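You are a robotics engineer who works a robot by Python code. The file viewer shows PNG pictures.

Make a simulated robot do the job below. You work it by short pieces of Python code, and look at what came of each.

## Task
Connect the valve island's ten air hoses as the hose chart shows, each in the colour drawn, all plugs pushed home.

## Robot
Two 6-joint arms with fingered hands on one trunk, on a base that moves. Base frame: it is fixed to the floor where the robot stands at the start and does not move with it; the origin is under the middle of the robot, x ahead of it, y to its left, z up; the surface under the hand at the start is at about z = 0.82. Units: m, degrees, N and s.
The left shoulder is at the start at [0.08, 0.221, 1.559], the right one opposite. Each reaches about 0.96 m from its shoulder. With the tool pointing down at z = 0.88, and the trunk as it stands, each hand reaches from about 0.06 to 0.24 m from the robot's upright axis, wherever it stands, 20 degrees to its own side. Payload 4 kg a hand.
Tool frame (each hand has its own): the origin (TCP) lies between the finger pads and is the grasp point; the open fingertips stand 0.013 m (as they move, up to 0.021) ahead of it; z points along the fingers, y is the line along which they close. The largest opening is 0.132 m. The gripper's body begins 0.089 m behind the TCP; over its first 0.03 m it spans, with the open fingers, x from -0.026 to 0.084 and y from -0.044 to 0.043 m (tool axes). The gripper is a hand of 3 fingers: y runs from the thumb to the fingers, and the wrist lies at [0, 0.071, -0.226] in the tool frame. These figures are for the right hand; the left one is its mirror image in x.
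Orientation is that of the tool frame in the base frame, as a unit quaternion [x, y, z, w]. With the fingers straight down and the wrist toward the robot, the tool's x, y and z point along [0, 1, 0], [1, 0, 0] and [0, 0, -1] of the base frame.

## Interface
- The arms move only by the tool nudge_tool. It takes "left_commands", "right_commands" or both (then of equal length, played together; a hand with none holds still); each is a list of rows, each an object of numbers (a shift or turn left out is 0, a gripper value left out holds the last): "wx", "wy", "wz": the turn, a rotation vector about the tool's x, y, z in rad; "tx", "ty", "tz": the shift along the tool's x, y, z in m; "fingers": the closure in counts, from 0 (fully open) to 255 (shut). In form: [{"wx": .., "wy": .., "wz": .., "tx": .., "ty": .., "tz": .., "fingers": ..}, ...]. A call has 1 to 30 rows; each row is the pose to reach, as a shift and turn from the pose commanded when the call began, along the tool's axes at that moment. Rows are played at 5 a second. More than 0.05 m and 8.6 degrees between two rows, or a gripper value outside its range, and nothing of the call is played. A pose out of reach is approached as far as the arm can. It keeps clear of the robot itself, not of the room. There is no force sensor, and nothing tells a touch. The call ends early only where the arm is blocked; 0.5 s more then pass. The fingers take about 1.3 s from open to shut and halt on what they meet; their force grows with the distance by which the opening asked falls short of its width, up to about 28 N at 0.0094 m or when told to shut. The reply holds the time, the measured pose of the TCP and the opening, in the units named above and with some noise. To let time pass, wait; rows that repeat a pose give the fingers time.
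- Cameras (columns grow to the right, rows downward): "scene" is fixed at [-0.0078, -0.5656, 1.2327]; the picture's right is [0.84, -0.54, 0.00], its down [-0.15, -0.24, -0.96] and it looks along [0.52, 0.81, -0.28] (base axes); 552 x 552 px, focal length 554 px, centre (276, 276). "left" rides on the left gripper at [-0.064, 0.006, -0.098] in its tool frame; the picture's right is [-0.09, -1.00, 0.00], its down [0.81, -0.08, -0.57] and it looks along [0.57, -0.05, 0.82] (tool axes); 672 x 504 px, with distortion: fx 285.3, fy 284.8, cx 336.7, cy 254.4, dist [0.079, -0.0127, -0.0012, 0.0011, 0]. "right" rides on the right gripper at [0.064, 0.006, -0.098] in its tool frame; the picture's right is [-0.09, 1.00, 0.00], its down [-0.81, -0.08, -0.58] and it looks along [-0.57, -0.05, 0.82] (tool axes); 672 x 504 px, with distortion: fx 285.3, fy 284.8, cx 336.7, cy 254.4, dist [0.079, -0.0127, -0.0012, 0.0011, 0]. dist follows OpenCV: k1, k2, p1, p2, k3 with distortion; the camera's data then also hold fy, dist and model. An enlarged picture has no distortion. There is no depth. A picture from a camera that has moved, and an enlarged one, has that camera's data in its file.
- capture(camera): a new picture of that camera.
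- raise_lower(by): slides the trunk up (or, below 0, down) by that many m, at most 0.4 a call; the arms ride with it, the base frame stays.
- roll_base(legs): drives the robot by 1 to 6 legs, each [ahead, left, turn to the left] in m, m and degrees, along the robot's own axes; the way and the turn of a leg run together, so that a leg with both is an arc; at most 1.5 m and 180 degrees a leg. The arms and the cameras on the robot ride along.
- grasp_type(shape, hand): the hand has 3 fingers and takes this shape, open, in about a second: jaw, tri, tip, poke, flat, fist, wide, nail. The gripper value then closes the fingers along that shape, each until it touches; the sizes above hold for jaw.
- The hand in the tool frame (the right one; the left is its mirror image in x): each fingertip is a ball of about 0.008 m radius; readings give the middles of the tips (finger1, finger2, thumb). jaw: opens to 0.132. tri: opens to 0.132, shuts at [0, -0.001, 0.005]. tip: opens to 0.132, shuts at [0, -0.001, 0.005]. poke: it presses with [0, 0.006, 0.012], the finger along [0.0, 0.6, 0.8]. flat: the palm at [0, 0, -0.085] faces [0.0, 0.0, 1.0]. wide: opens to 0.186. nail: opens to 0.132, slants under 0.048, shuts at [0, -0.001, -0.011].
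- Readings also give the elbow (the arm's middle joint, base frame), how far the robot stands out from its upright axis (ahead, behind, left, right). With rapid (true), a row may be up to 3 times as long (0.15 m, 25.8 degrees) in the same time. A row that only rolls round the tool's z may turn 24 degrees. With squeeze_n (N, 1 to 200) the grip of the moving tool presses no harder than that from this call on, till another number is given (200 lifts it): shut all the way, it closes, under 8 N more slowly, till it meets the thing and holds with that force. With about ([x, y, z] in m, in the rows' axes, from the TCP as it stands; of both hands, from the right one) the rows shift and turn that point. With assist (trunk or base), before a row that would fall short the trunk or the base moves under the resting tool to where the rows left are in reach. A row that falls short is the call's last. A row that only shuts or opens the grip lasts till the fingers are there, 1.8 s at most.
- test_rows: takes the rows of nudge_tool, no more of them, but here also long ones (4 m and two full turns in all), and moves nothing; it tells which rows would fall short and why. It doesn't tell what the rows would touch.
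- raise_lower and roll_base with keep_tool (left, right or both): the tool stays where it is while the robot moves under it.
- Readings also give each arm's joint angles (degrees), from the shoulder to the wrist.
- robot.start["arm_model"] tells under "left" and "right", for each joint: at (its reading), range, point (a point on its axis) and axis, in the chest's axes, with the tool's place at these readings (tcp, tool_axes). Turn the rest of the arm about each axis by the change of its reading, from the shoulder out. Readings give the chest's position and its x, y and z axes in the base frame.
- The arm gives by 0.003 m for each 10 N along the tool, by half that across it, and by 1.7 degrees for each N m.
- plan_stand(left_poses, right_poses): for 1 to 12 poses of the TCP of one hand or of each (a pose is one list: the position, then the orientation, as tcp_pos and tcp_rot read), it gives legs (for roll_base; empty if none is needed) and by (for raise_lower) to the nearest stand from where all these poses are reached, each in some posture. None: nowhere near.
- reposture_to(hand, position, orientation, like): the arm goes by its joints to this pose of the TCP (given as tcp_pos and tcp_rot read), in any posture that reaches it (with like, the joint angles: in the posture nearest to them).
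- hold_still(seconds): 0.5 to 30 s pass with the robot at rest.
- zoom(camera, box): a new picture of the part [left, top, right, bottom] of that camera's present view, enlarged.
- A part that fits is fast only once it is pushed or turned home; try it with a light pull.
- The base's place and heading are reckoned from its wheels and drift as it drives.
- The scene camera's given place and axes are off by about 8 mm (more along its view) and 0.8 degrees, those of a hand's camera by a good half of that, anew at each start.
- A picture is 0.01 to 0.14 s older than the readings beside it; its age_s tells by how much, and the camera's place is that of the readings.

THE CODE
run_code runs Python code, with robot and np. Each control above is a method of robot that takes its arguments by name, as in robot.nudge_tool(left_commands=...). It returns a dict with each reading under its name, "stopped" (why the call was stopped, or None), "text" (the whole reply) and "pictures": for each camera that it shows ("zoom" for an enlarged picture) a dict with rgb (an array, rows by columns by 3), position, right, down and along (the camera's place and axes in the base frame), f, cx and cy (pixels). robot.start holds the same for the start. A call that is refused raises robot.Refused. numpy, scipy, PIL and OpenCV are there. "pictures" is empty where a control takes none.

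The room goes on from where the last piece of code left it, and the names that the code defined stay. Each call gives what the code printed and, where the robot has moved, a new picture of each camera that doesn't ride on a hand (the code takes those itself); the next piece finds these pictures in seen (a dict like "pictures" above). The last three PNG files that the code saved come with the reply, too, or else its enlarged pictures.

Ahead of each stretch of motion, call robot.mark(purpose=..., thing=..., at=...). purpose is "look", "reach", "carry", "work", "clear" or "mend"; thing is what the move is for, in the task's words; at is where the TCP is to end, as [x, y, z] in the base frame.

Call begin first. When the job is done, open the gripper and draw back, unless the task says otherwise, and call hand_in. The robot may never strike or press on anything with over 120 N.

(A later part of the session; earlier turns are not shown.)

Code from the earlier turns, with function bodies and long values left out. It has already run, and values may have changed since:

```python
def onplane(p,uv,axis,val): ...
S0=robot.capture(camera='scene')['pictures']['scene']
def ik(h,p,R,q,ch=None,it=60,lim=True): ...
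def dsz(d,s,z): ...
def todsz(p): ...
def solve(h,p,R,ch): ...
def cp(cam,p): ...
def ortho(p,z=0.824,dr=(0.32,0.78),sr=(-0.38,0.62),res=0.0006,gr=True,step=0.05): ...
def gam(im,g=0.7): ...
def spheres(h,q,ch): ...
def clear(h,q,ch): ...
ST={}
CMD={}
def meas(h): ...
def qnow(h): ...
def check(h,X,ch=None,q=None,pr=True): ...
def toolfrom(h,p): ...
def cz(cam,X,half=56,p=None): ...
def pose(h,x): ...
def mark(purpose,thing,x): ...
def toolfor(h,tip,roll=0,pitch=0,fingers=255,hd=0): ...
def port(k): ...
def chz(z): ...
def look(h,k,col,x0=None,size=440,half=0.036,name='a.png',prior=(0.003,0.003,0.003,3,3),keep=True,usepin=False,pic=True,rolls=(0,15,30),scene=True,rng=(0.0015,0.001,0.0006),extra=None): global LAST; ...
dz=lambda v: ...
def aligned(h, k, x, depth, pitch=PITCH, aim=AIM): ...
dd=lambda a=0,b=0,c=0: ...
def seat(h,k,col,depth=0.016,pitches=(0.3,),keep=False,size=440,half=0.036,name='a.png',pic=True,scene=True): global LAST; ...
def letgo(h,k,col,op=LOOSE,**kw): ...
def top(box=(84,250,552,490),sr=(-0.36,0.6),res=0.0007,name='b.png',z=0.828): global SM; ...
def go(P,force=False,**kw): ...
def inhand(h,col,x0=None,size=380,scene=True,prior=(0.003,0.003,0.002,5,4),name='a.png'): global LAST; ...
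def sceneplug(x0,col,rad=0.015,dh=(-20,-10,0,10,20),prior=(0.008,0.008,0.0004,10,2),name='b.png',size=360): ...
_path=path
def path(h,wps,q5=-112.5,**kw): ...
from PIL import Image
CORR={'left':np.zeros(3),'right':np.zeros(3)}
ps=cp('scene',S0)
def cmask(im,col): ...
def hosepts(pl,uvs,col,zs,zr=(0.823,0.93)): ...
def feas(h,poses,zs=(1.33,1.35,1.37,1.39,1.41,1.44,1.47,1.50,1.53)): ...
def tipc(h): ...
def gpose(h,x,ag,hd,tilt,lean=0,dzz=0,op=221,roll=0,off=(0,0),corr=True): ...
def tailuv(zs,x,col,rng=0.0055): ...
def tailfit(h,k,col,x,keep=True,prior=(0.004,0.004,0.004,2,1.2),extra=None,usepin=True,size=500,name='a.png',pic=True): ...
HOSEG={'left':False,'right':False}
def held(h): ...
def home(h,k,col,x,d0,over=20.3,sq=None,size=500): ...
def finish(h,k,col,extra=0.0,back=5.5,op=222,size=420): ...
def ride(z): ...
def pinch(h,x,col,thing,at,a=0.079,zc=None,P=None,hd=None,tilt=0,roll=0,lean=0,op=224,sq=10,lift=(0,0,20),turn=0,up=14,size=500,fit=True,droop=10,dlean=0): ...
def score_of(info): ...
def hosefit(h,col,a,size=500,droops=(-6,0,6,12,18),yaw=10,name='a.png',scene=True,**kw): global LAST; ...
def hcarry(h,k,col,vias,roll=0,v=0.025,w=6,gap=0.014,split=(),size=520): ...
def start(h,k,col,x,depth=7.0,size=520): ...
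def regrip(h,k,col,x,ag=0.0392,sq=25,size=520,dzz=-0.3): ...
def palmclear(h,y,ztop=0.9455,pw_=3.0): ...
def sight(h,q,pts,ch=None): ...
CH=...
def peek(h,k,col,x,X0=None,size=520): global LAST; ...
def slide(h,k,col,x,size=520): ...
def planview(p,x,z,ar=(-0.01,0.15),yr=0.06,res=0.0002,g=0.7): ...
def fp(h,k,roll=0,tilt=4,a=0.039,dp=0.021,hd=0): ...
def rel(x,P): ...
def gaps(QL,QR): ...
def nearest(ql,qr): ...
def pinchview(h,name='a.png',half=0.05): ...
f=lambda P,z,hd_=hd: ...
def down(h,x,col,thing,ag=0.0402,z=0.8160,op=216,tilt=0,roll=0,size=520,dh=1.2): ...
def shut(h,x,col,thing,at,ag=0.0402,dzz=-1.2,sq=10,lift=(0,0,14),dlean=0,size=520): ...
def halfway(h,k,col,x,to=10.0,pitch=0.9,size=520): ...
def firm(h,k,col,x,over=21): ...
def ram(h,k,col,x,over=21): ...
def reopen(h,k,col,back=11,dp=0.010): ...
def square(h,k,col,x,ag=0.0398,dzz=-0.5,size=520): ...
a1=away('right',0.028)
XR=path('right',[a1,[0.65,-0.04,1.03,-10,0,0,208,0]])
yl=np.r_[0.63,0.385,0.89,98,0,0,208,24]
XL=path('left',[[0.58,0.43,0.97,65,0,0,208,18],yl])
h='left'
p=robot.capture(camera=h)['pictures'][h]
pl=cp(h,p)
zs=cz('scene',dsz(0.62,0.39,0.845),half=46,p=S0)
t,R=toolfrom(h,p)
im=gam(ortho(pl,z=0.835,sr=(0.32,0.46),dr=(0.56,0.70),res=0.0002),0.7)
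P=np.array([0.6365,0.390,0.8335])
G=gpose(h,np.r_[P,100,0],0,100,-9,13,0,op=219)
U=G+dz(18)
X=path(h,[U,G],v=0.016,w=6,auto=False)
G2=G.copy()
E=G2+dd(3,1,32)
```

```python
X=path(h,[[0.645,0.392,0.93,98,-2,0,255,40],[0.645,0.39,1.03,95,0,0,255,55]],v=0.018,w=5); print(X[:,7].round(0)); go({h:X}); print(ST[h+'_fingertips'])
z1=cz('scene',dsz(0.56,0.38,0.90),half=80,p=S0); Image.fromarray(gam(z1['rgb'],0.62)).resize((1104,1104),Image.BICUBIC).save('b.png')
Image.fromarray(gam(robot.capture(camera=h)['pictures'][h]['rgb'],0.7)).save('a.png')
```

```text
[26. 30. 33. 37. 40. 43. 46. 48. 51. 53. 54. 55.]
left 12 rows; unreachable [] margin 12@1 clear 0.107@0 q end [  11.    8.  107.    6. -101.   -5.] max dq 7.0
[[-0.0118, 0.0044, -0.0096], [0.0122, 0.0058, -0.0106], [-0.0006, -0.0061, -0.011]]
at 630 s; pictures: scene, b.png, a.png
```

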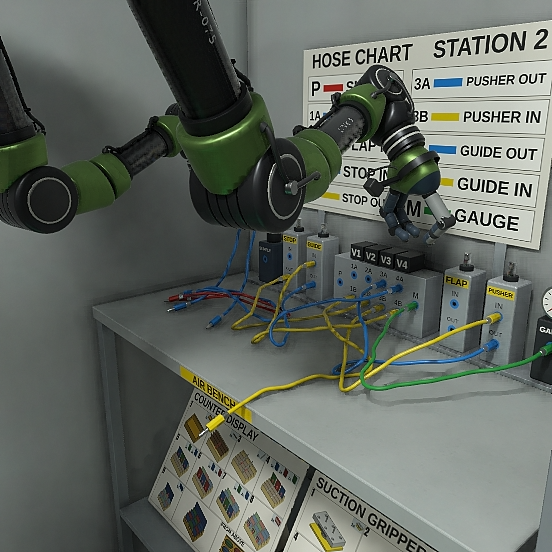

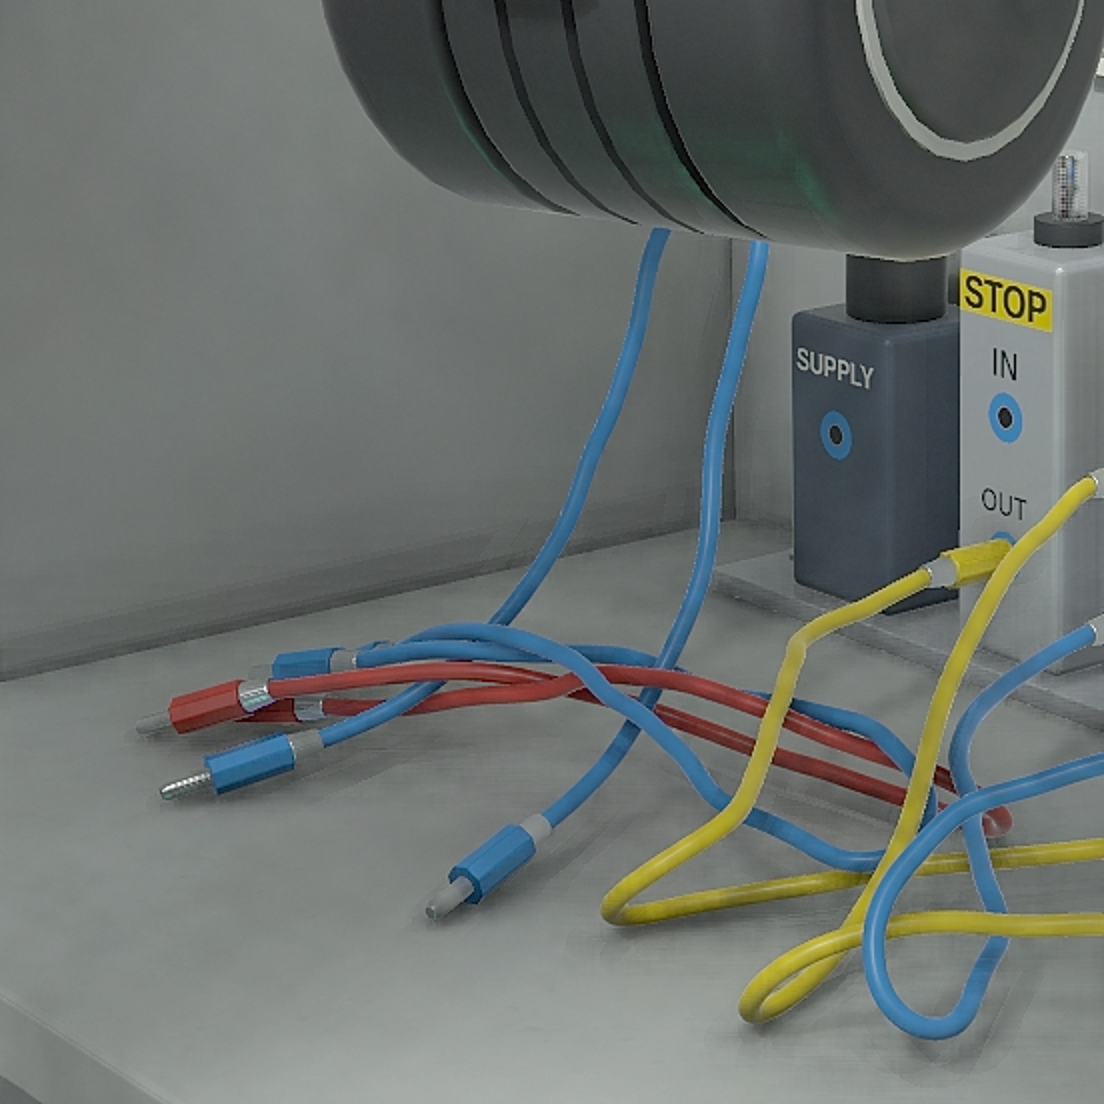

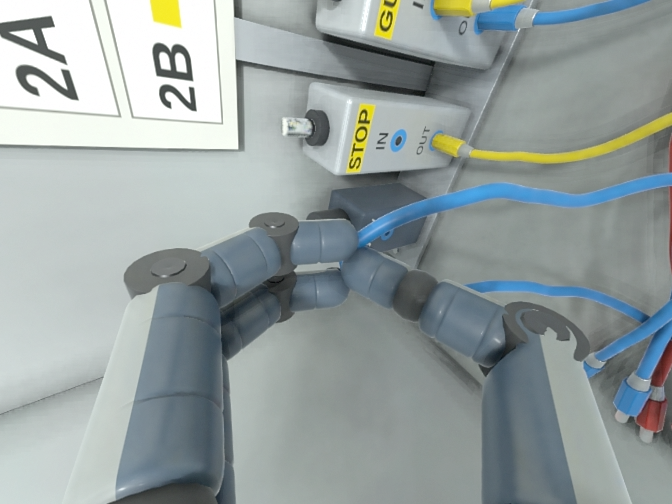

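```python
X=path(h,[[0.65,0.39,1.13,93,0,0,255,68],[0.65,0.39,1.21,90,0,0,255,76]],v=0.018,w=5); print(X[:,7].round(0)); go({h:X}); print(ST[h+'_fingertips'])
z1=cz('scene',dsz(0.56,0.38,0.90),half=80,p=S0); Image.fromarray(gam(z1['rgb'],0.62)).resize((1104,1104),Image.BICUBIC).save('b.png')
Image.fromarray(gam(robot.capture(camera=h)['pictures'][h]['rgb'],0.7)).save('a.png')
```

```text
[56. 59. 61. 63. 65. 67. 69. 71. 73. 75. 76. 76.]
left 12 rows; unreachable [] margin 14@11 clear 0.140@0 q end [  11.    9.  127.    7. -101.   -8.] max dq 2.0
[[-0.0123, 0.0048, -0.0091], [0.0122, 0.0058, -0.0106], [-0.0006, -0.0061, -0.011]]
at 634 s; pictures: scene, b.png, a.png
```

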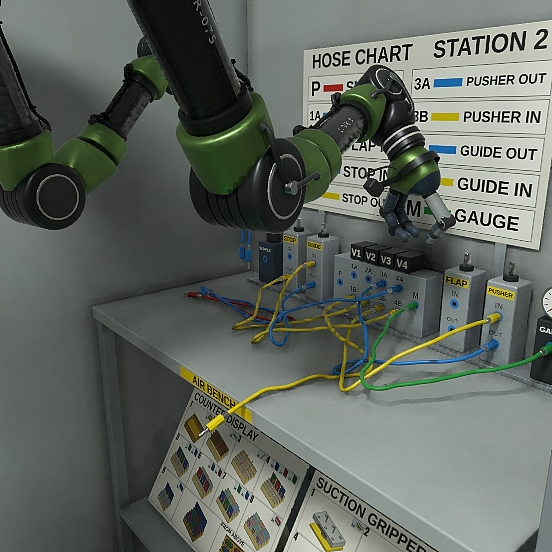

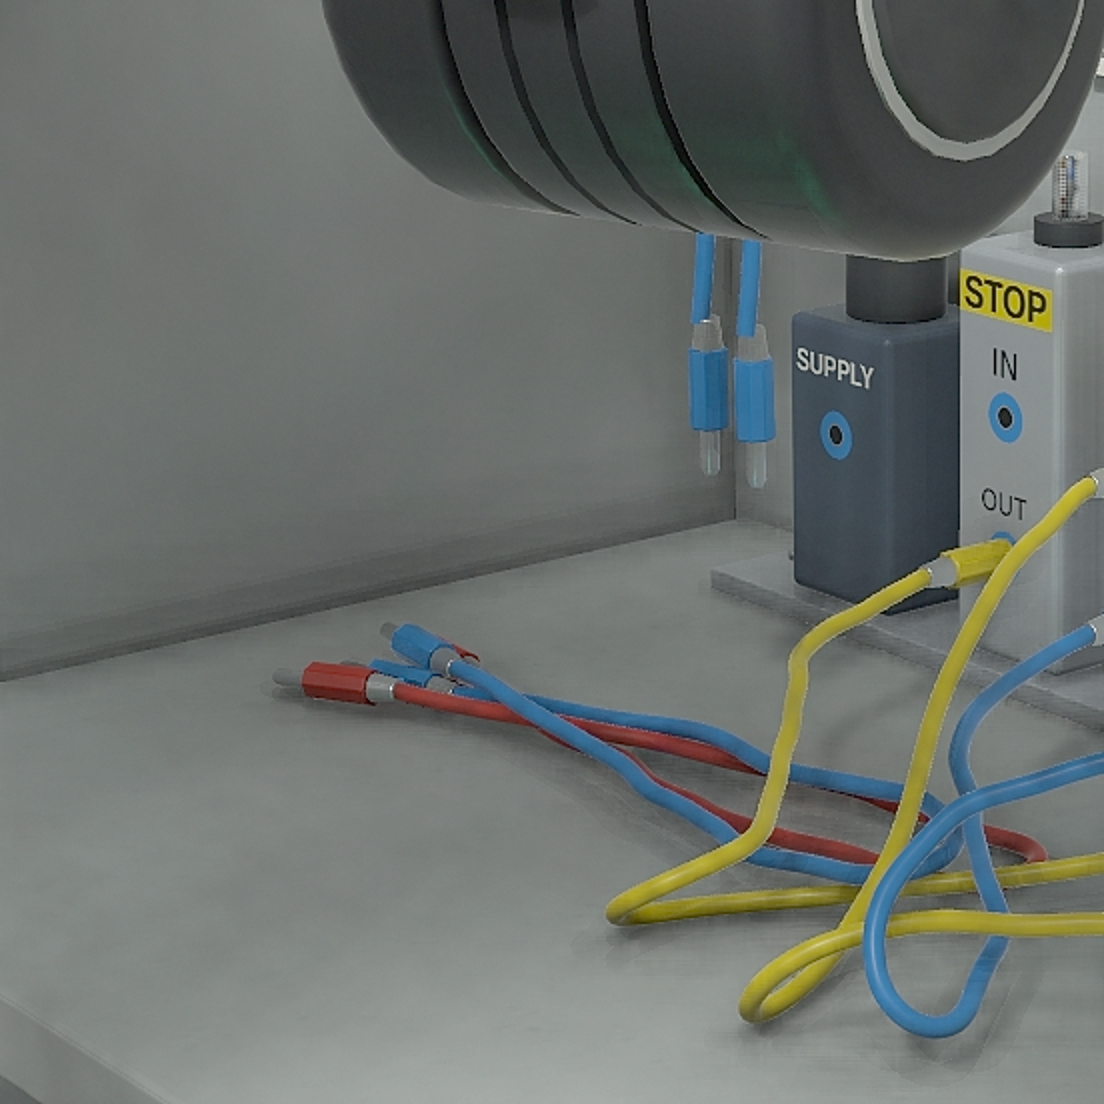

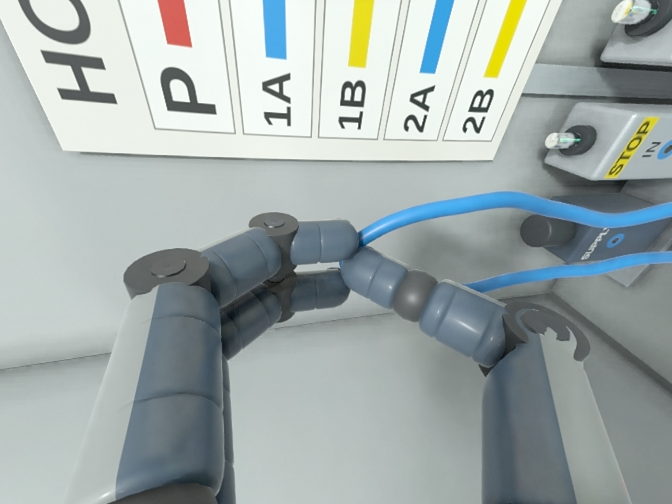

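```python
W=[[0.57,0.37,1.20,62,0,0,255,60],[0.49,0.32,1.17,28,0,0,255,35]]
X=path(h,W,v=0.02,w=5); print(X[:,7].round(0)); b,Q=check(h,X)
W2=[[0.44,0.25,1.06,8,0,0,255,12],[0.425,0.17,0.94,0,0,0,255,0],[0.425,0.125,0.83,0,0,0,255,0]]
X2=path(h,W2,start=X[-1],q=Q[-1],v=0.02,w=5); b2,Q2=check(h,X2,q=Q[-1]); print(X2[:,7].round(0),gaps(np.vstack([Q,Q2]),qnow('right')[None]))
XR=path('right',[[0.60,-0.19,1.02,0,0,0,208,0]],v=0.015); b,QR=check('right',XR); print(gaps(np.vstack([Q,Q2]),QR).min(),sight('right',QR[-1],[[0.43,0.1,0.83],[0.43,0.4,0.83]]))
```

```text
[75. 73. 70. 68. 68. 67. 65. 64. 62. 60. 58. 56. 54. 53. 52.]
left 15 rows; unreachable [] margin 3@14 clear 0.149@0 q end [ -15.   -6.  146.  -45. -112.  -59.] max dq 4.0
left 22 rows; unreachable [] margin 2@16 clear 0.094@21 q end [ -39.    7.   81.  -33. -112.  -57.] max dq 6.0
[51. 48. 45. 42. 40. 38. 36. 35. 33. 31. 30. 29. 27. 25. 23. 20. 17. 13.  9.  4.  1.  1.] [0.22 0.22 0.22 0.22 0.22 0.23 0.23 0.24 0.24 0.24 0.23 0.23 0.22 0.21 0.21 0.21 0.19 0.18 0.17 0.15 0.14 0.13 0.12 0.1  0.09 0.07 0.06 0.05 0.04
 0.03 0.02 0.02 0.02 0.03 0.03 0.04 0.05]
right 13 rows; unreachable [] margin 2@0 clear 0.118@1 q end [  -0.   22.   92.  -43. -108. -106.] max dq 3.0
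0.08 [np.float64(0.082), np.float64(0.071)]
at 634 s; pictures: none, as the robot has not moved
```

```python
go({'left':X,'right':XR}); print(ST[h+'_fingertips'])
p=robot.capture(camera=h)['pictures'][h]; Image.fromarray(gam(p['rgb'],0.7)).save('a.png')
```

```text
left 15 rows; unreachable [] margin 3@14 clear 0.149@0 q end [ -15.   -6.  146.  -45. -112.  -59.] max dq 4.0
right 13 rows; unreachable [] margin 2@0 clear 0.118@1 q end [  -0.   22.   92.  -43. -108. -106.] max dq 3.0
[[-0.0123, 0.0048, -0.0091], [0.0112, 0.005, -0.0099], [0.0004, -0.0067, -0.0123]]
at 642 s; pictures: scene, a.png
```

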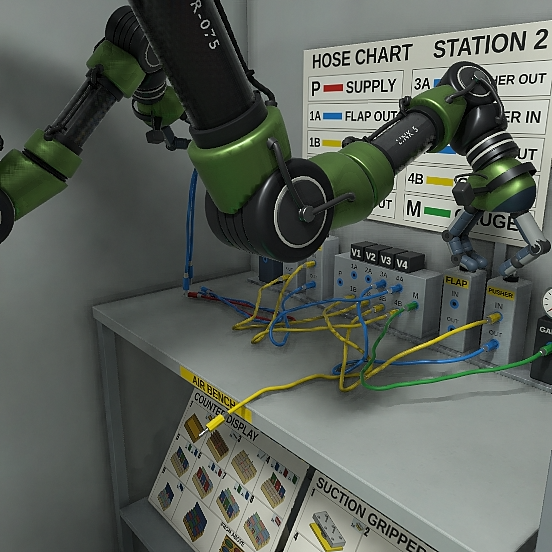

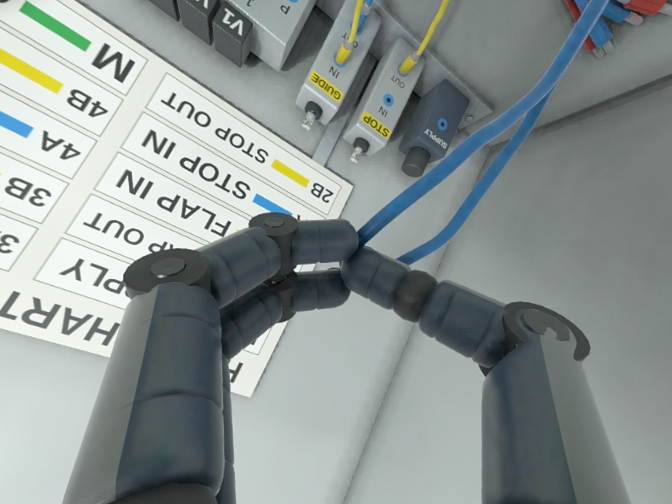

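```python
for z in (0.84,0.86,0.88): print(todsz(onplane(ps,(186,296),2,z)).round(3))
W2=[[0.445,0.29,1.145,14,0,0,255,25],[0.425,0.235,1.07,4,0,0,255,12],[0.425,0.17,0.95,0,0,0,255,0]]
X2=path(h,W2,v=0.02,w=5); print(X2[:,7].round(0)); go({h:X2}); print(ST[h+'_fingertips'])
p=robot.capture(camera=h)['pictures'][h]; Image.fromarray(gam(p['rgb'],0.7)).save('a.png'); top(sr=(-0.1,0.6),name='b.png')
```

```text
[0.518 0.471 0.84 ]
[0.488 0.419 0.86 ]
[0.457 0.366 0.88 ]
[51. 49. 47. 44. 43. 41. 40. 39. 37. 36. 34. 33. 31. 29. 27. 26. 25.]
left 17 rows; unreachable [1, 2, 3] margin 2@9 clear 0.165@8 q end [ -43.   -8.  114.  -48. -112.  -55.] max dq 4.0
Traceback (most recent call last):
  File "code328", line 3, in <module>
    X2=path(h,W2,v=0.02,w=5); print(X2[:,7].round(0)); go({h:X2}); print(ST[h+'_fingertips'])
                                                       ~~^^^^^^^^
  File "code82", line 11, in go
    b,QQ[h]=check(h,X); assert force or not b
                               ^^^^^^^^^^^^^^
AssertionError
at 642 s; pictures: none, as the robot has not moved
```

```python
W2=[[0.455,0.29,1.125,14,0,0,255,25],[0.425,0.235,1.055,4,0,0,255,12],[0.42,0.17,0.95,0,0,0,255,0]]
X2=path(h,W2,v=0.02,w=5); print(X2[:,7].round(0)); go({h:X2}); print(ST[h+'_fingertips'])
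p=robot.capture(camera=h)['pictures'][h]; Image.fromarray(gam(p['rgb'],0.7)).save('a.png'); top(sr=(-0.1,0.6),name='b.png')
```

```text
[51. 48. 45. 42. 40. 39. 38. 36. 35. 34. 33. 32. 31. 29. 27. 26. 26.]
left 17 rows; unreachable [] margin 2@9 clear 0.167@10 q end [ -44.   -9.  115.  -49. -112.  -54.] max dq 3.0
[[-0.0123, 0.0048, -0.0091], [0.0112, 0.005, -0.0099], [0.0004, -0.0067, -0.0123]]
at 646 s; pictures: scene, a.png, b.png
```

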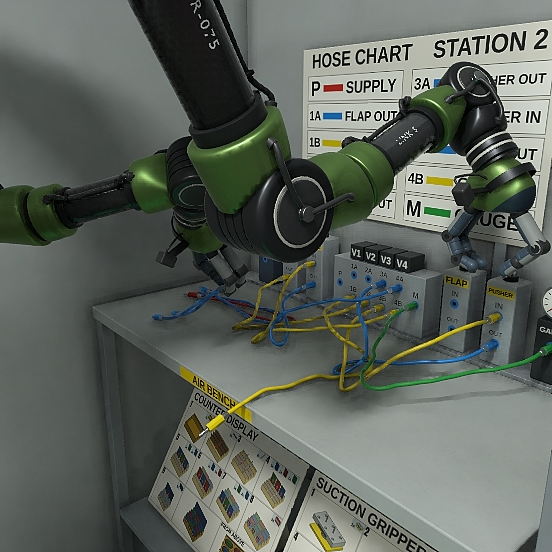

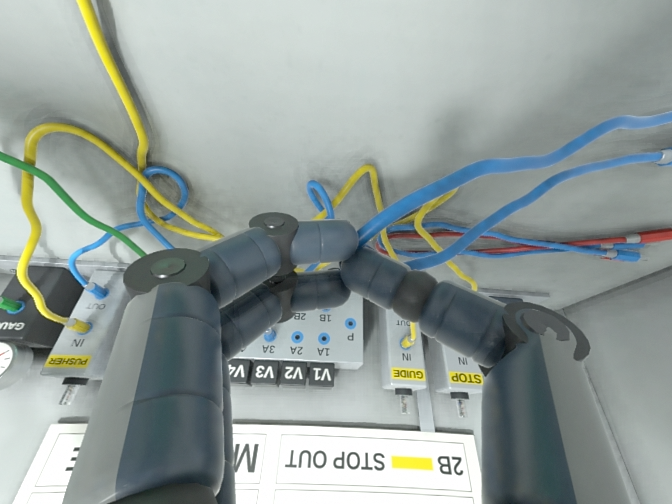

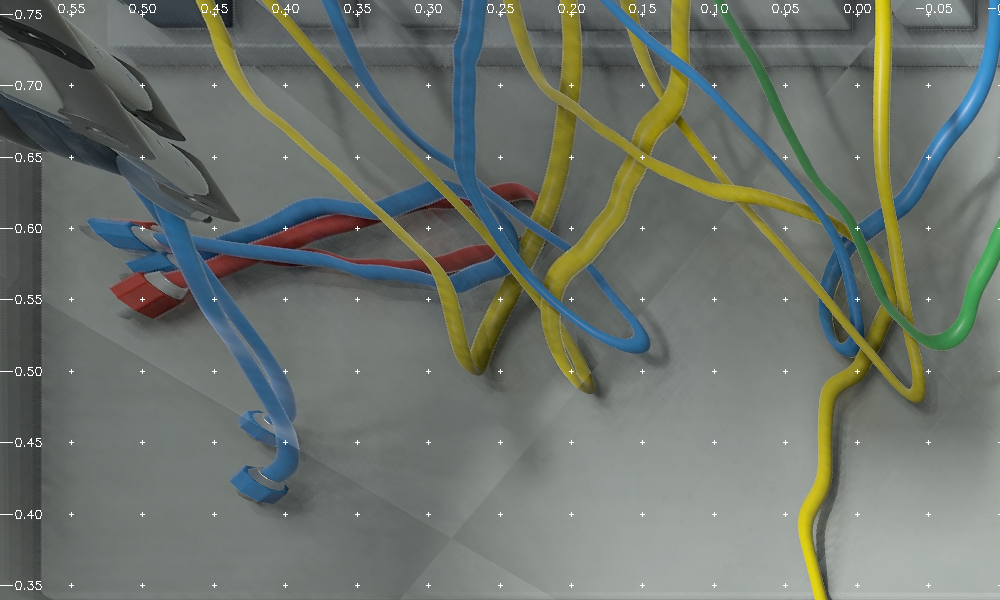

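```python
import inspect
top(name='b.png')
p=robot.capture(camera='left')['pictures']['left']; Image.fromarray(gam(p['rgb'])).save('a.png')
s=robot.capture(camera='scene')['pictures']['scene']; Image.fromarray(gam(s['rgb'])).resize((1104,1104),Image.BICUBIC).save('c.png')
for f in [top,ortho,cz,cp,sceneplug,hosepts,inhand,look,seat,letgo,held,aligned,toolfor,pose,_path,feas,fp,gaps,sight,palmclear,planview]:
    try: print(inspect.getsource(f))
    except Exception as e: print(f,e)
```

```text
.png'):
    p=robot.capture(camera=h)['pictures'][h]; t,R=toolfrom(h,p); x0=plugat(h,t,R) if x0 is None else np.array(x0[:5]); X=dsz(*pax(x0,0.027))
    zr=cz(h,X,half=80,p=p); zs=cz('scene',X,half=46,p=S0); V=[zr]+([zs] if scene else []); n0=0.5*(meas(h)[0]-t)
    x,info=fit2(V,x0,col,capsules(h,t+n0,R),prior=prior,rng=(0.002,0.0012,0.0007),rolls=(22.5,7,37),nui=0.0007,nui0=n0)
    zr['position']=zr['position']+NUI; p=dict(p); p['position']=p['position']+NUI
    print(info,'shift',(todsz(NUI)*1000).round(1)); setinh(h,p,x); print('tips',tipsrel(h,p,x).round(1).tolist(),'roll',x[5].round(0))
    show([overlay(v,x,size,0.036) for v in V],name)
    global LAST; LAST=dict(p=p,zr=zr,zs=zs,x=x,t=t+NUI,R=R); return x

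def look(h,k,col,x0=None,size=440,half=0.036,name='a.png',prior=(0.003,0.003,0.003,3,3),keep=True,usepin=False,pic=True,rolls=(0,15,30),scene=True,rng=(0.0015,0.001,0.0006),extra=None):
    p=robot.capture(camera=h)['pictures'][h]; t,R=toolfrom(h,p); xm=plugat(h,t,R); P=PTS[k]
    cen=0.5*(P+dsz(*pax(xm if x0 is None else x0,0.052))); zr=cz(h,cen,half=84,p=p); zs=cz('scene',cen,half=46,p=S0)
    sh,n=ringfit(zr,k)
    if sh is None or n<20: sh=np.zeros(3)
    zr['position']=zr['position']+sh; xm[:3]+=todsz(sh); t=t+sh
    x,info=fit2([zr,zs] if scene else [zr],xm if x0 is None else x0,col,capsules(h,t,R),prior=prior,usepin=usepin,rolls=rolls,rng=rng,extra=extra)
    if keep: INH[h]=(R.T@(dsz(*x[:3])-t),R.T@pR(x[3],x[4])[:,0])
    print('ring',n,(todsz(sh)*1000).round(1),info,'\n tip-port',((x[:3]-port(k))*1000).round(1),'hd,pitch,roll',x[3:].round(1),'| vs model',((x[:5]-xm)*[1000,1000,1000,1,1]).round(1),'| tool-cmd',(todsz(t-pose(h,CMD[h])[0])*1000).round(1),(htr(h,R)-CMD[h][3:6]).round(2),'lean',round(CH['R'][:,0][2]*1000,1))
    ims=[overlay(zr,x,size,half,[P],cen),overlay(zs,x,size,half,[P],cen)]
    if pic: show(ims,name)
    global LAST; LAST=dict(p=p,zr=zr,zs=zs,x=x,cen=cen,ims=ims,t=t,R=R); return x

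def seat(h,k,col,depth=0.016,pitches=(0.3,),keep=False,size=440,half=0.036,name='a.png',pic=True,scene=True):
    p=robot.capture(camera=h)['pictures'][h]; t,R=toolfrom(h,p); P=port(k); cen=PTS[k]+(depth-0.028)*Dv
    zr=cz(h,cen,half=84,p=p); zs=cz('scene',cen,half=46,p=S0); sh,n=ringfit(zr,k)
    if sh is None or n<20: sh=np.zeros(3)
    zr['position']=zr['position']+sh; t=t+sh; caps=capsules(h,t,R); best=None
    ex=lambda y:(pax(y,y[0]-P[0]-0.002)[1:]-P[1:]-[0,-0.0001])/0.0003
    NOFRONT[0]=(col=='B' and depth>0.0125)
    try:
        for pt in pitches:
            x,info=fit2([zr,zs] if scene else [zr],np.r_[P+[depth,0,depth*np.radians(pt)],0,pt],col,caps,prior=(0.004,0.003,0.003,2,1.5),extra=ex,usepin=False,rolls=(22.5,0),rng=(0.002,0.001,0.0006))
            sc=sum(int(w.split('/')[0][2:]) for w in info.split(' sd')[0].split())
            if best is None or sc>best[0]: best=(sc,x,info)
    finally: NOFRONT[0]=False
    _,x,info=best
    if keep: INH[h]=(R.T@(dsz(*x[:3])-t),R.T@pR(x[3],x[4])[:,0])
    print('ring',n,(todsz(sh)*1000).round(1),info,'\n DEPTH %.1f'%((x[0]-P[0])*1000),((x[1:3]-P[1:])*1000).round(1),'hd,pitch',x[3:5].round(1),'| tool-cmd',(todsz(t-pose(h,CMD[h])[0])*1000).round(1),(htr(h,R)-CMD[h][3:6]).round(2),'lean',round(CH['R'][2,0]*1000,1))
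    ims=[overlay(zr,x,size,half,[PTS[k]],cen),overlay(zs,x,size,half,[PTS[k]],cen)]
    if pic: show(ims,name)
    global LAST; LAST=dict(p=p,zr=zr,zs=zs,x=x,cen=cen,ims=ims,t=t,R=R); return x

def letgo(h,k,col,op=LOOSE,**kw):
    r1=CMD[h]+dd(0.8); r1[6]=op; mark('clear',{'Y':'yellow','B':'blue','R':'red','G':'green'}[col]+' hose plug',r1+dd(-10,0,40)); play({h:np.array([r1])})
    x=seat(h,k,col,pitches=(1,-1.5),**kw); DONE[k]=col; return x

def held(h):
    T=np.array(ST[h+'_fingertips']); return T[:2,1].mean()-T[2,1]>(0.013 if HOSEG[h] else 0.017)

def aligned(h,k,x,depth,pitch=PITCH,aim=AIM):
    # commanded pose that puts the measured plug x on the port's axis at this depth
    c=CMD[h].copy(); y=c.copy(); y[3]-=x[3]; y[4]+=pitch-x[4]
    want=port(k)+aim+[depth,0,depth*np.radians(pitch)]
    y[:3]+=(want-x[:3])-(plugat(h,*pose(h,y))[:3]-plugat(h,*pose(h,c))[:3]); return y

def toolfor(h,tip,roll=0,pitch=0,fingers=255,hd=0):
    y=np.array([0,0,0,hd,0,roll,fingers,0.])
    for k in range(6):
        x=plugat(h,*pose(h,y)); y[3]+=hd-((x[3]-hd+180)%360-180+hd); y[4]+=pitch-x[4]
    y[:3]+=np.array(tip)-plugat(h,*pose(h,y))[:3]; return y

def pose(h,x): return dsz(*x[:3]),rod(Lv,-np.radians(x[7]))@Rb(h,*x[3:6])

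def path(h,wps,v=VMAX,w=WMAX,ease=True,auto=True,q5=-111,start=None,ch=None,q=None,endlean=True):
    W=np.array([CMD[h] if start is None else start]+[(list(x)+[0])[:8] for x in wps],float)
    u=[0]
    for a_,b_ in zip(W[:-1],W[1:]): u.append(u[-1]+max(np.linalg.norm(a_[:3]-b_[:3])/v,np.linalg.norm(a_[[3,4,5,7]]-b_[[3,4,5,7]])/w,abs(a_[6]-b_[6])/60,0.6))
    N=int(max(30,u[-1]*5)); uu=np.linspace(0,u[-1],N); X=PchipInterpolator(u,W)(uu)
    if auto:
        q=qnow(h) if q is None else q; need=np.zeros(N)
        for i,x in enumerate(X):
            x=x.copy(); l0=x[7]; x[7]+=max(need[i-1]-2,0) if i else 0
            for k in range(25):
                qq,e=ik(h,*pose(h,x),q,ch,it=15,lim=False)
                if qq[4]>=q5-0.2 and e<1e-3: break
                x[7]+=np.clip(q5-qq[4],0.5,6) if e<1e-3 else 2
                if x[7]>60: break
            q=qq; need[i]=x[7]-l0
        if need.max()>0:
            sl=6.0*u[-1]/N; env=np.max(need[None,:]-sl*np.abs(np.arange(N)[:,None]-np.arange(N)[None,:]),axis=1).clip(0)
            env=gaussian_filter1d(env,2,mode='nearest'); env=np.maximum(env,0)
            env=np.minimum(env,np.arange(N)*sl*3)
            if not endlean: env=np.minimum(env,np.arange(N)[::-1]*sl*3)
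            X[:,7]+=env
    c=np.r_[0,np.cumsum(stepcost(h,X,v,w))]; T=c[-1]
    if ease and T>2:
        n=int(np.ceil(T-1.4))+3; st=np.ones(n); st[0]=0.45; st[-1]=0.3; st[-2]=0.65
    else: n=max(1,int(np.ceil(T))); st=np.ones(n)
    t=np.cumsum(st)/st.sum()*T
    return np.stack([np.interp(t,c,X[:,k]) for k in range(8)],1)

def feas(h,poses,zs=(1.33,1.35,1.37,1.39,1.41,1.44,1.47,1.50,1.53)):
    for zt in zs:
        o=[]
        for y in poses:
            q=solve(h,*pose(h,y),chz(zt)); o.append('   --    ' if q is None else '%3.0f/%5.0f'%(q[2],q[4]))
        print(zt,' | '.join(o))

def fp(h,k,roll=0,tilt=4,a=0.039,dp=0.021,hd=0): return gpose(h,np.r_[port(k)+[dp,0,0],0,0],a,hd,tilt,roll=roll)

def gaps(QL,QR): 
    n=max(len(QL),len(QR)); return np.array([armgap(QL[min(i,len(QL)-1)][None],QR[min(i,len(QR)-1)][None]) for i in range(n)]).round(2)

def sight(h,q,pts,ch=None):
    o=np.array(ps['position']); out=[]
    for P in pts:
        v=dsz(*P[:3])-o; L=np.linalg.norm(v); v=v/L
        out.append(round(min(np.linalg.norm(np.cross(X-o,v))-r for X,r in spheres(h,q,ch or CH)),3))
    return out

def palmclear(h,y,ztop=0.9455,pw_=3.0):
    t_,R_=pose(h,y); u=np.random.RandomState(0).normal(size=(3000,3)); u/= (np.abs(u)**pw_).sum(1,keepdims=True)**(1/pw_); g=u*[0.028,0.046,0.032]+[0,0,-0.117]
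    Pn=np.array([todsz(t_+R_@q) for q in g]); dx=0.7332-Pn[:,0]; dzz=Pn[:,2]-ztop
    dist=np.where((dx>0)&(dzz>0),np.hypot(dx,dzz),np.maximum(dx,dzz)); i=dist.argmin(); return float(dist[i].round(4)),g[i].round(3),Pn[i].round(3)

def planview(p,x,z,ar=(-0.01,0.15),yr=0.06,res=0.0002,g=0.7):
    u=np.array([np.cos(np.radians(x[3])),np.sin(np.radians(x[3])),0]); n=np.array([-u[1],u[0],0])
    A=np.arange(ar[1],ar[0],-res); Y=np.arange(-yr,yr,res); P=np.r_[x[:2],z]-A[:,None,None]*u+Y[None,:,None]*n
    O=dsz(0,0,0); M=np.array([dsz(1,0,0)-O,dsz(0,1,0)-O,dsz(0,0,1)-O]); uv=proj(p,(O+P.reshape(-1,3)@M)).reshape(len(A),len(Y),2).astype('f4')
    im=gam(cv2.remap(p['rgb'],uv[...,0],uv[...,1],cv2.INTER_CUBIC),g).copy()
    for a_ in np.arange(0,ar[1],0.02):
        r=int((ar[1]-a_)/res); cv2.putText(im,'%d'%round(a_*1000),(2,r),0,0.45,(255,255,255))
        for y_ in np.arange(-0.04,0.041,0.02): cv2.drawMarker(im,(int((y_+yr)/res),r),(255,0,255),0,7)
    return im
at 646 s; pictures: b.png, a.png, c.png
```

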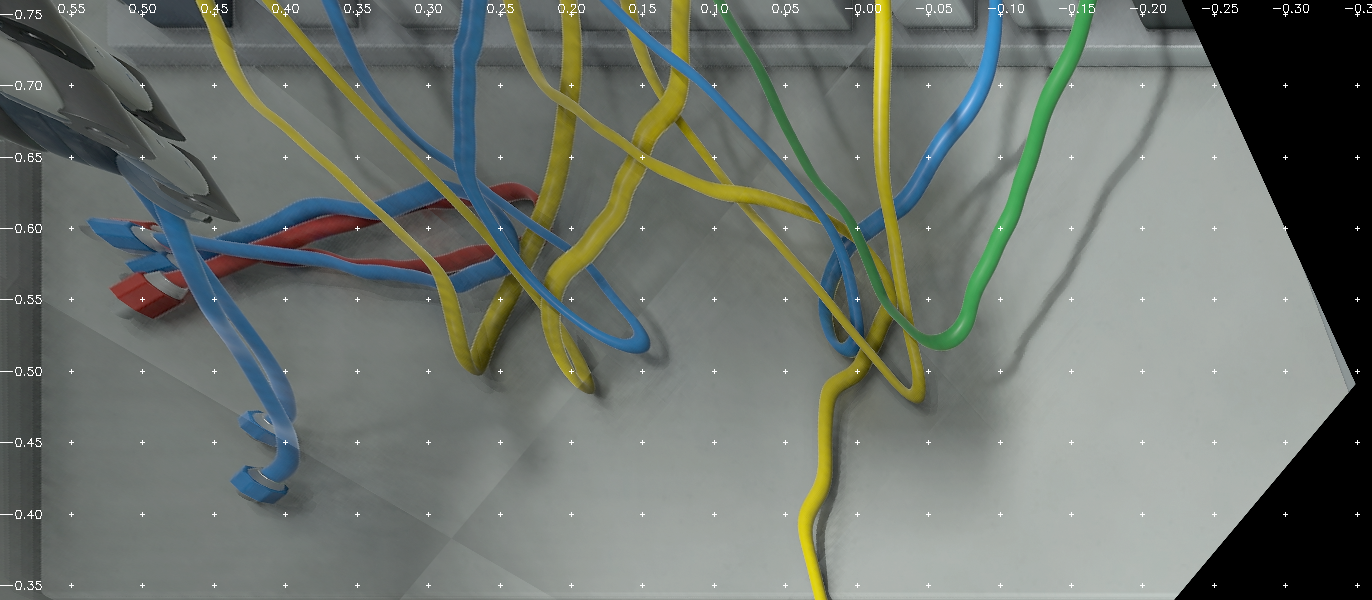

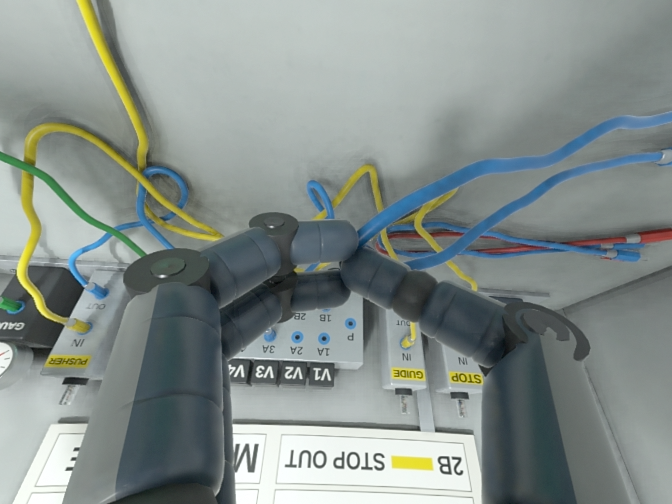

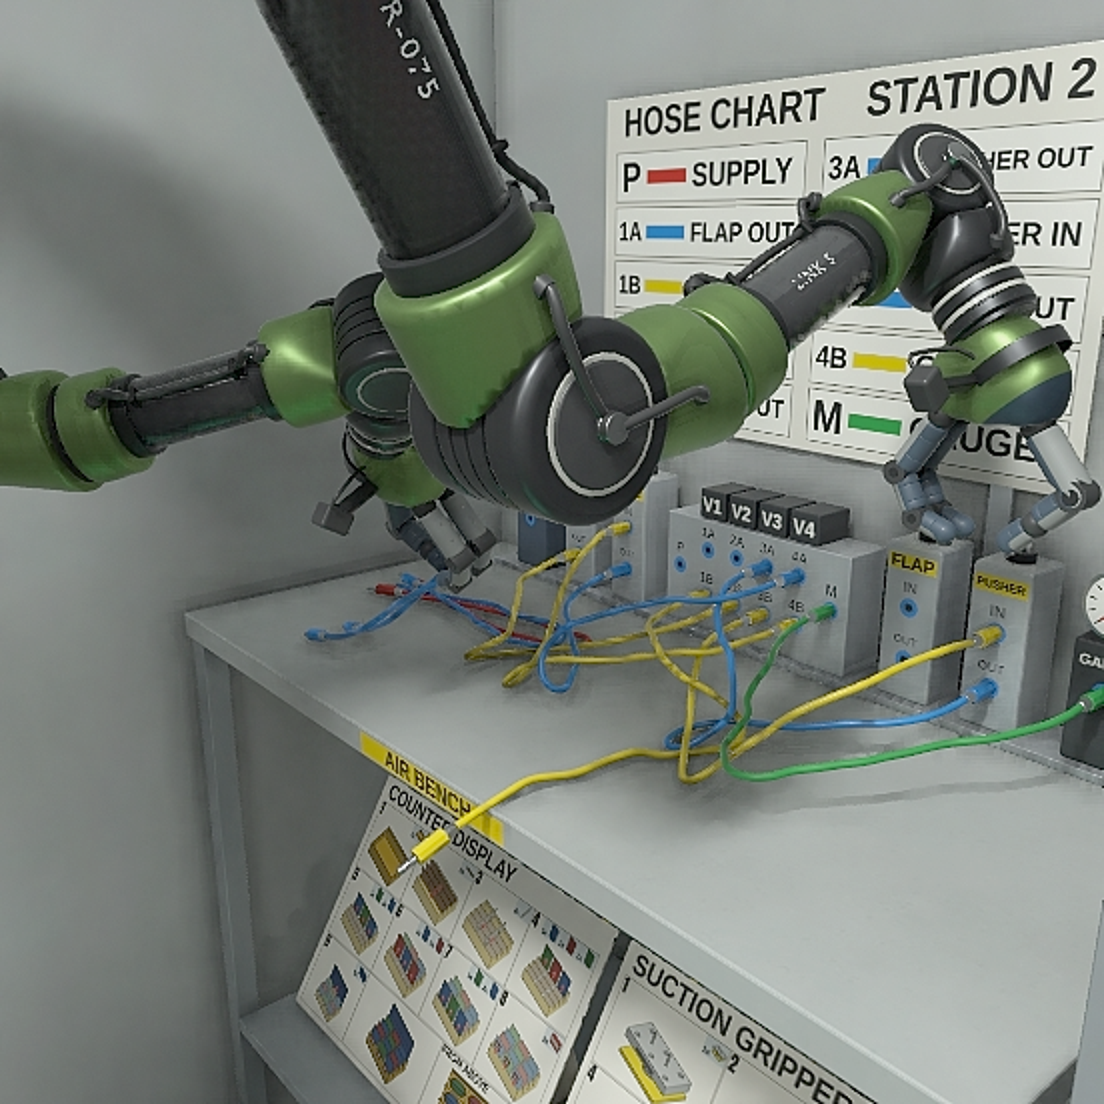

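```python
print({k:port(k).round(4).tolist() for k in ['FLAP_OUT','FLAP_IN','PUSH_OUT','M','4A','4B','P','SUP','1A','2A','STOP_IN']})
for h in ('left','right'):
    print(h); feas(h,[fp(h,'FLAP_OUT'),fp(h,'FLAP_IN'),np.array([0.42,0.39,0.816,90,0,0,208,0]),np.array([0.465,0.39,0.816,90,0,0,208,0]),np.array([0.42,0.39,0.864,90,0,0,208,0])],zs=(1.35,1.37,1.39,1.41,1.43,1.45,1.47))
h='left'
X=path(h,[[0.423,0.135,0.89,0,0,0,255,8],[0.425,0.112,0.845,0,0,0,255,0],[0.425,0.105,0.826,0,0,0,255,0]],v=0.022)
check(h,X); print(X.round(3))
```

```text
{'FLAP_OUT': [0.7331, -0.0605, 0.8673], 'FLAP_IN': [0.7331, -0.0606, 0.9151], 'PUSH_OUT': [0.7329, -0.1403, 0.8673], 'M': [0.7331, 0.0191, 0.8912], '4A': [0.7332, 0.0571, 0.9151], '4B': [0.7332, 0.0571, 0.8673], 'P': [0.7334, 0.2084, 0.8912], 'SUP': [0.7338, 0.4576, 0.8912], '1A': [0.7334, 0.1706, 0.9151], '2A': [0.7333, 0.1327, 0.9151], 'STOP_IN': [0.7337, 0.3678, 0.9151]}
left
1.35    --     |    --     |    --     |    --     |    --    
1.37    --     |    --     |    --     |    --     |    --    
1.39    --     |    --     |    --     |    --     |    --    
1.41    --     |    --     |    --     |    --     |    --    
1.43    --     |    --     |    --     |    --     |    --    
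1.45    --     |    --     |    --     |    --     |    --    
1.47    --     |    --     |    --     |    --     |    --    
right
1.35  52/  -98 |  59/ -104 |  63/  -77 |  55/  -72 |  70/  -83
1.37  48/  -95 |  56/ -101 |  59/  -74 |  51/  -69 |  67/  -81
1.39  43/  -92 |  53/  -99 |  55/  -71 |  46/  -66 |  64/  -78
1.41  37/  -88 |  49/  -96 |  50/  -68 |  39/  -62 |  60/  -75
1.43  28/  -84 |  45/  -93 |  44/  -65 |  31/  -58 |  56/  -72
1.45    --     |  39/  -90 |  36/  -61 |    --     |  52/  -69
1.47    --     |  32/  -86 |  24/  -55 |    --     |  46/  -66
left 8 rows; unreachable [] margin 2@4 clear 0.089@7 q end [ -41.    9.   78.  -32. -112.  -54.] max dq 7.0
[[  0.42    0.165   0.942  -0.      0.      0.    255.     24.53 ]
 [  0.421   0.154   0.923  -0.      0.      0.    255.     21.808]
 [  0.422   0.143   0.904  -0.      0.      0.    255.     18.785]
 [  0.423   0.132   0.885   0.      0.      0.    255.     15.226]
 [  0.424   0.122   0.865   0.      0.      0.    255.     10.522]
 [  0.425   0.112   0.846   0.      0.      0.    255.      5.02 ]
 [  0.425   0.107   0.832   0.      0.      0.    255.      1.866]
 [  0.425   0.105   0.826   0.      0.      0.    255.      0.834]]
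at 646 s; pictures: none, as the robot has not moved
```

```python
h='left'
E=np.array([0.425,0.108,0.822,0,0,0,255,0])
X=path(h,[[0.423,0.135,0.89,0,0,0,255,8],[0.425,0.114,0.845,0,0,0,255,0],E],v=0.022)
mark('carry','blue hose',E); go({h:X}); print(ST[h+'_fingertips'],CMD[h].round(3))
top(name='b.png')
p=robot.capture(camera='left')['pictures']['left']; Image.fromarray(gam(p['rgb'])).save('a.png')
```

```text
left 9 rows; unreachable [] margin 2@5 clear 0.086@8 q end [ -40.    9.   77.  -32. -111.  -55.] max dq 7.0
arm gap 0.069
[[-0.0126, 0.0052, -0.0092], [0.0112, 0.005, -0.0099], [0.0004, -0.0067, -0.0123]] [  0.425   0.108   0.822   0.      0.      0.    255.      0.414]
at 648 s; pictures: scene, b.png, a.png
```

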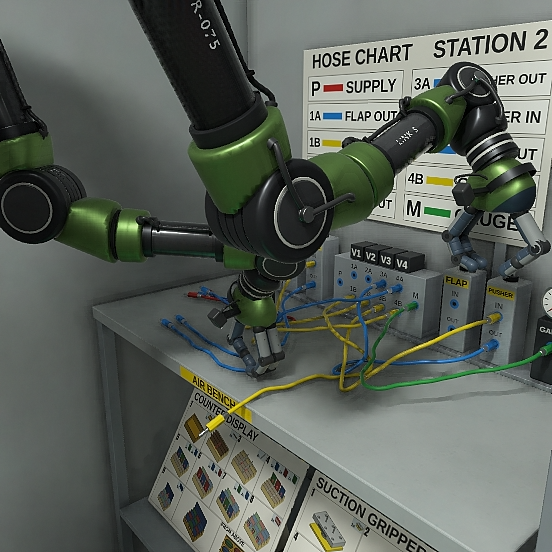

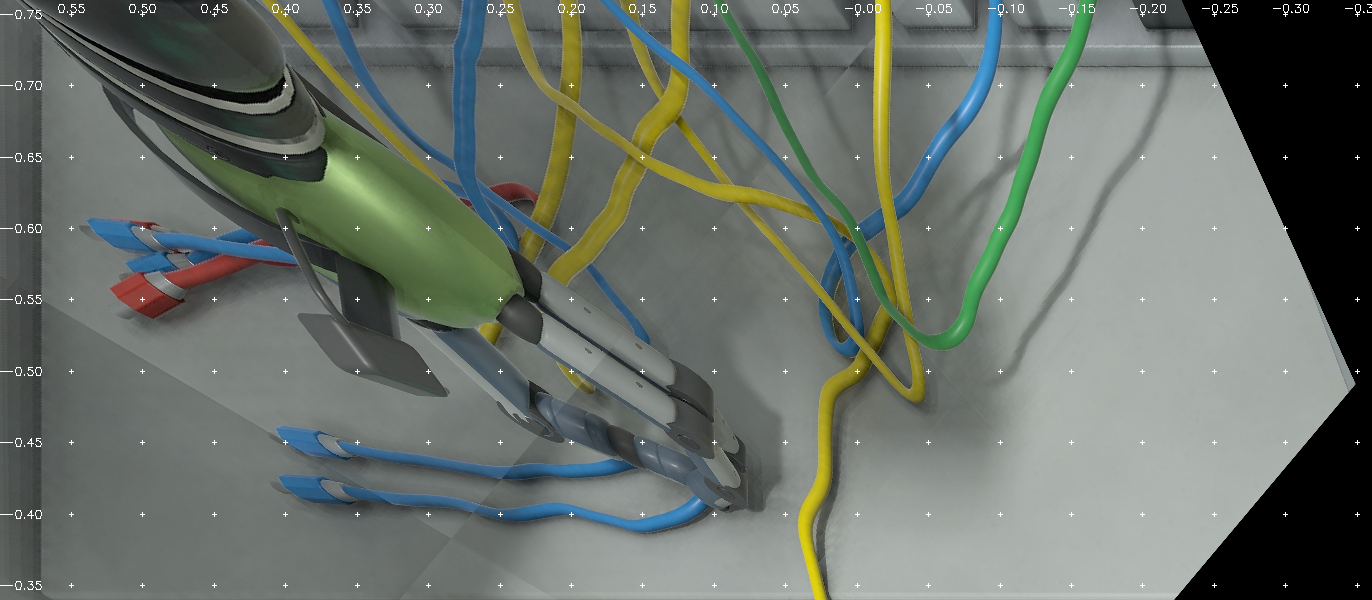

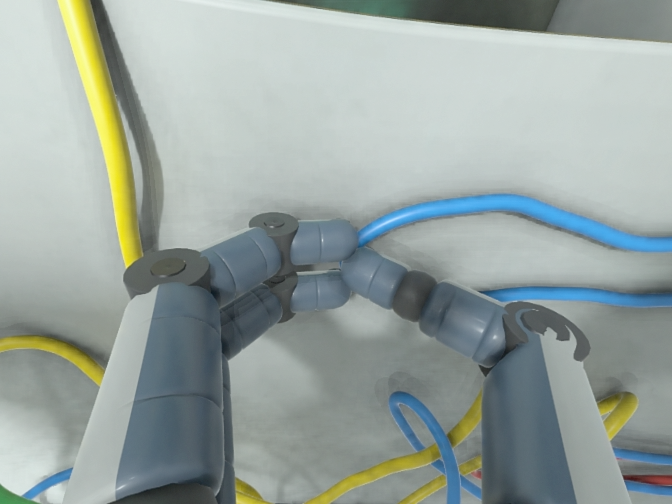

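```python
print(CH, dsz(0,0,0), dsz(1,0,0)-dsz(0,0,0))
```

```text
{'p': array([0.0041, 0.0992, 1.4736]), 'R': array([[ 0.9902, -0.1396,  0.0024],
       [ 0.1396,  0.9902, -0.0002],
       [-0.0023,  0.0005,  1.    ]])} [0. 0. 0.] [0.9902 0.1397 0.    ]
at 648 s; pictures: none, as the robot has not moved
```

```python
xb=sceneplug([0.455,0.425,0.827,85,0],'B',name='b.png')
hov=gpose('right',xb,0.0402,xb[3]+1.2,0,op=208); hov[2]=0.864; print(hov.round(3))
ch=chz(1.42)
qr=solve('right',*pose('right',hov),ch); print(qr.round(0),clear('right',qr,ch))
CH0=CH
def gap2(ql,qr,ch):
    A=spheres('left',ql,ch)[3:];B=spheres('right',qr,ch)[3:]
    return min(np.linalg.norm(a[0]-b[0])-a[1]-b[1] for a in A for b in B)
for y in ([0.53,0.50,0.95,15,0,0,208,0],[0.60,0.50,0.95,15,0,0,208,0],[0.62,0.50,0.96,0,0,0,208,0],[0.62,0.50,0.96,40,0,0,208,0],[0.64,0.50,1.0,40,0,0,208,0],[0.62,0.50,0.96,80,0,0,208,0],[0.64,0.50,1.05,60,0,0,208,10],[0.60,0.52,1.1,60,0,0,208,25]):
    y=np.array(y,float); ql,e=ik('left',*pose('left',y),qnow('left'),ch)
    print(y[:4],round(e,4),ql.round(0),'gap %.3f clear %.3f'%(gap2(ql,qr,ch),clear('left',ql,ch)))
```

```text
[ 0.4555  0.4106  0.8273 82.2893  0.677  19.9146] sp9/15 sb44/61 sf23/25 sh9/11 sd [0.5 1.  0.4 0.3 0.4]
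[  0.449   0.371   0.864  83.489   0.      0.    208.      0.   ]
[ -60.   33.   57.  -38.  -76. -108.] 0.1282000194767419
[ 0.53  0.5   0.95 15.  ] 0.0 [  14.   16.   98.  -43. -109. -105.] gap -0.082 clear 0.053
[ 0.6   0.5   0.95 15.  ] 0.0 [  12.   26.   82.  -42. -106. -100.] gap -0.082 clear 0.053
[0.62 0.5  0.96 0.  ] 0.0 [  12.   27.   83.  -39.  -98. -112.] gap -0.079 clear 0.052
[ 0.62  0.5   0.96 40.  ] 0.0249 [  13.   35.   70.  -41. -115.  -78.] gap -0.077 clear 0.052
[ 0.64  0.5   1.   40.  ] 0.0425 [  12.   40.   68.  -42. -115.  -80.] gap -0.071 clear 0.037
[ 0.62  0.5   0.96 80.  ] 0.1431 [  15.   42.   60.  -24. -115.  -38.] gap -0.062 clear 0.031
[ 0.64  0.5   1.05 60.  ] 0.1294 [  14.   40.   80.  -35. -115.  -64.] gap -0.070 clear 0.042
[ 0.6   0.52  1.1  60.  ] 0.1373 [  19.   31.  105.  -31. -115.  -68.] gap -0.064 clear 0.019
at 648 s; pictures: b.png
```

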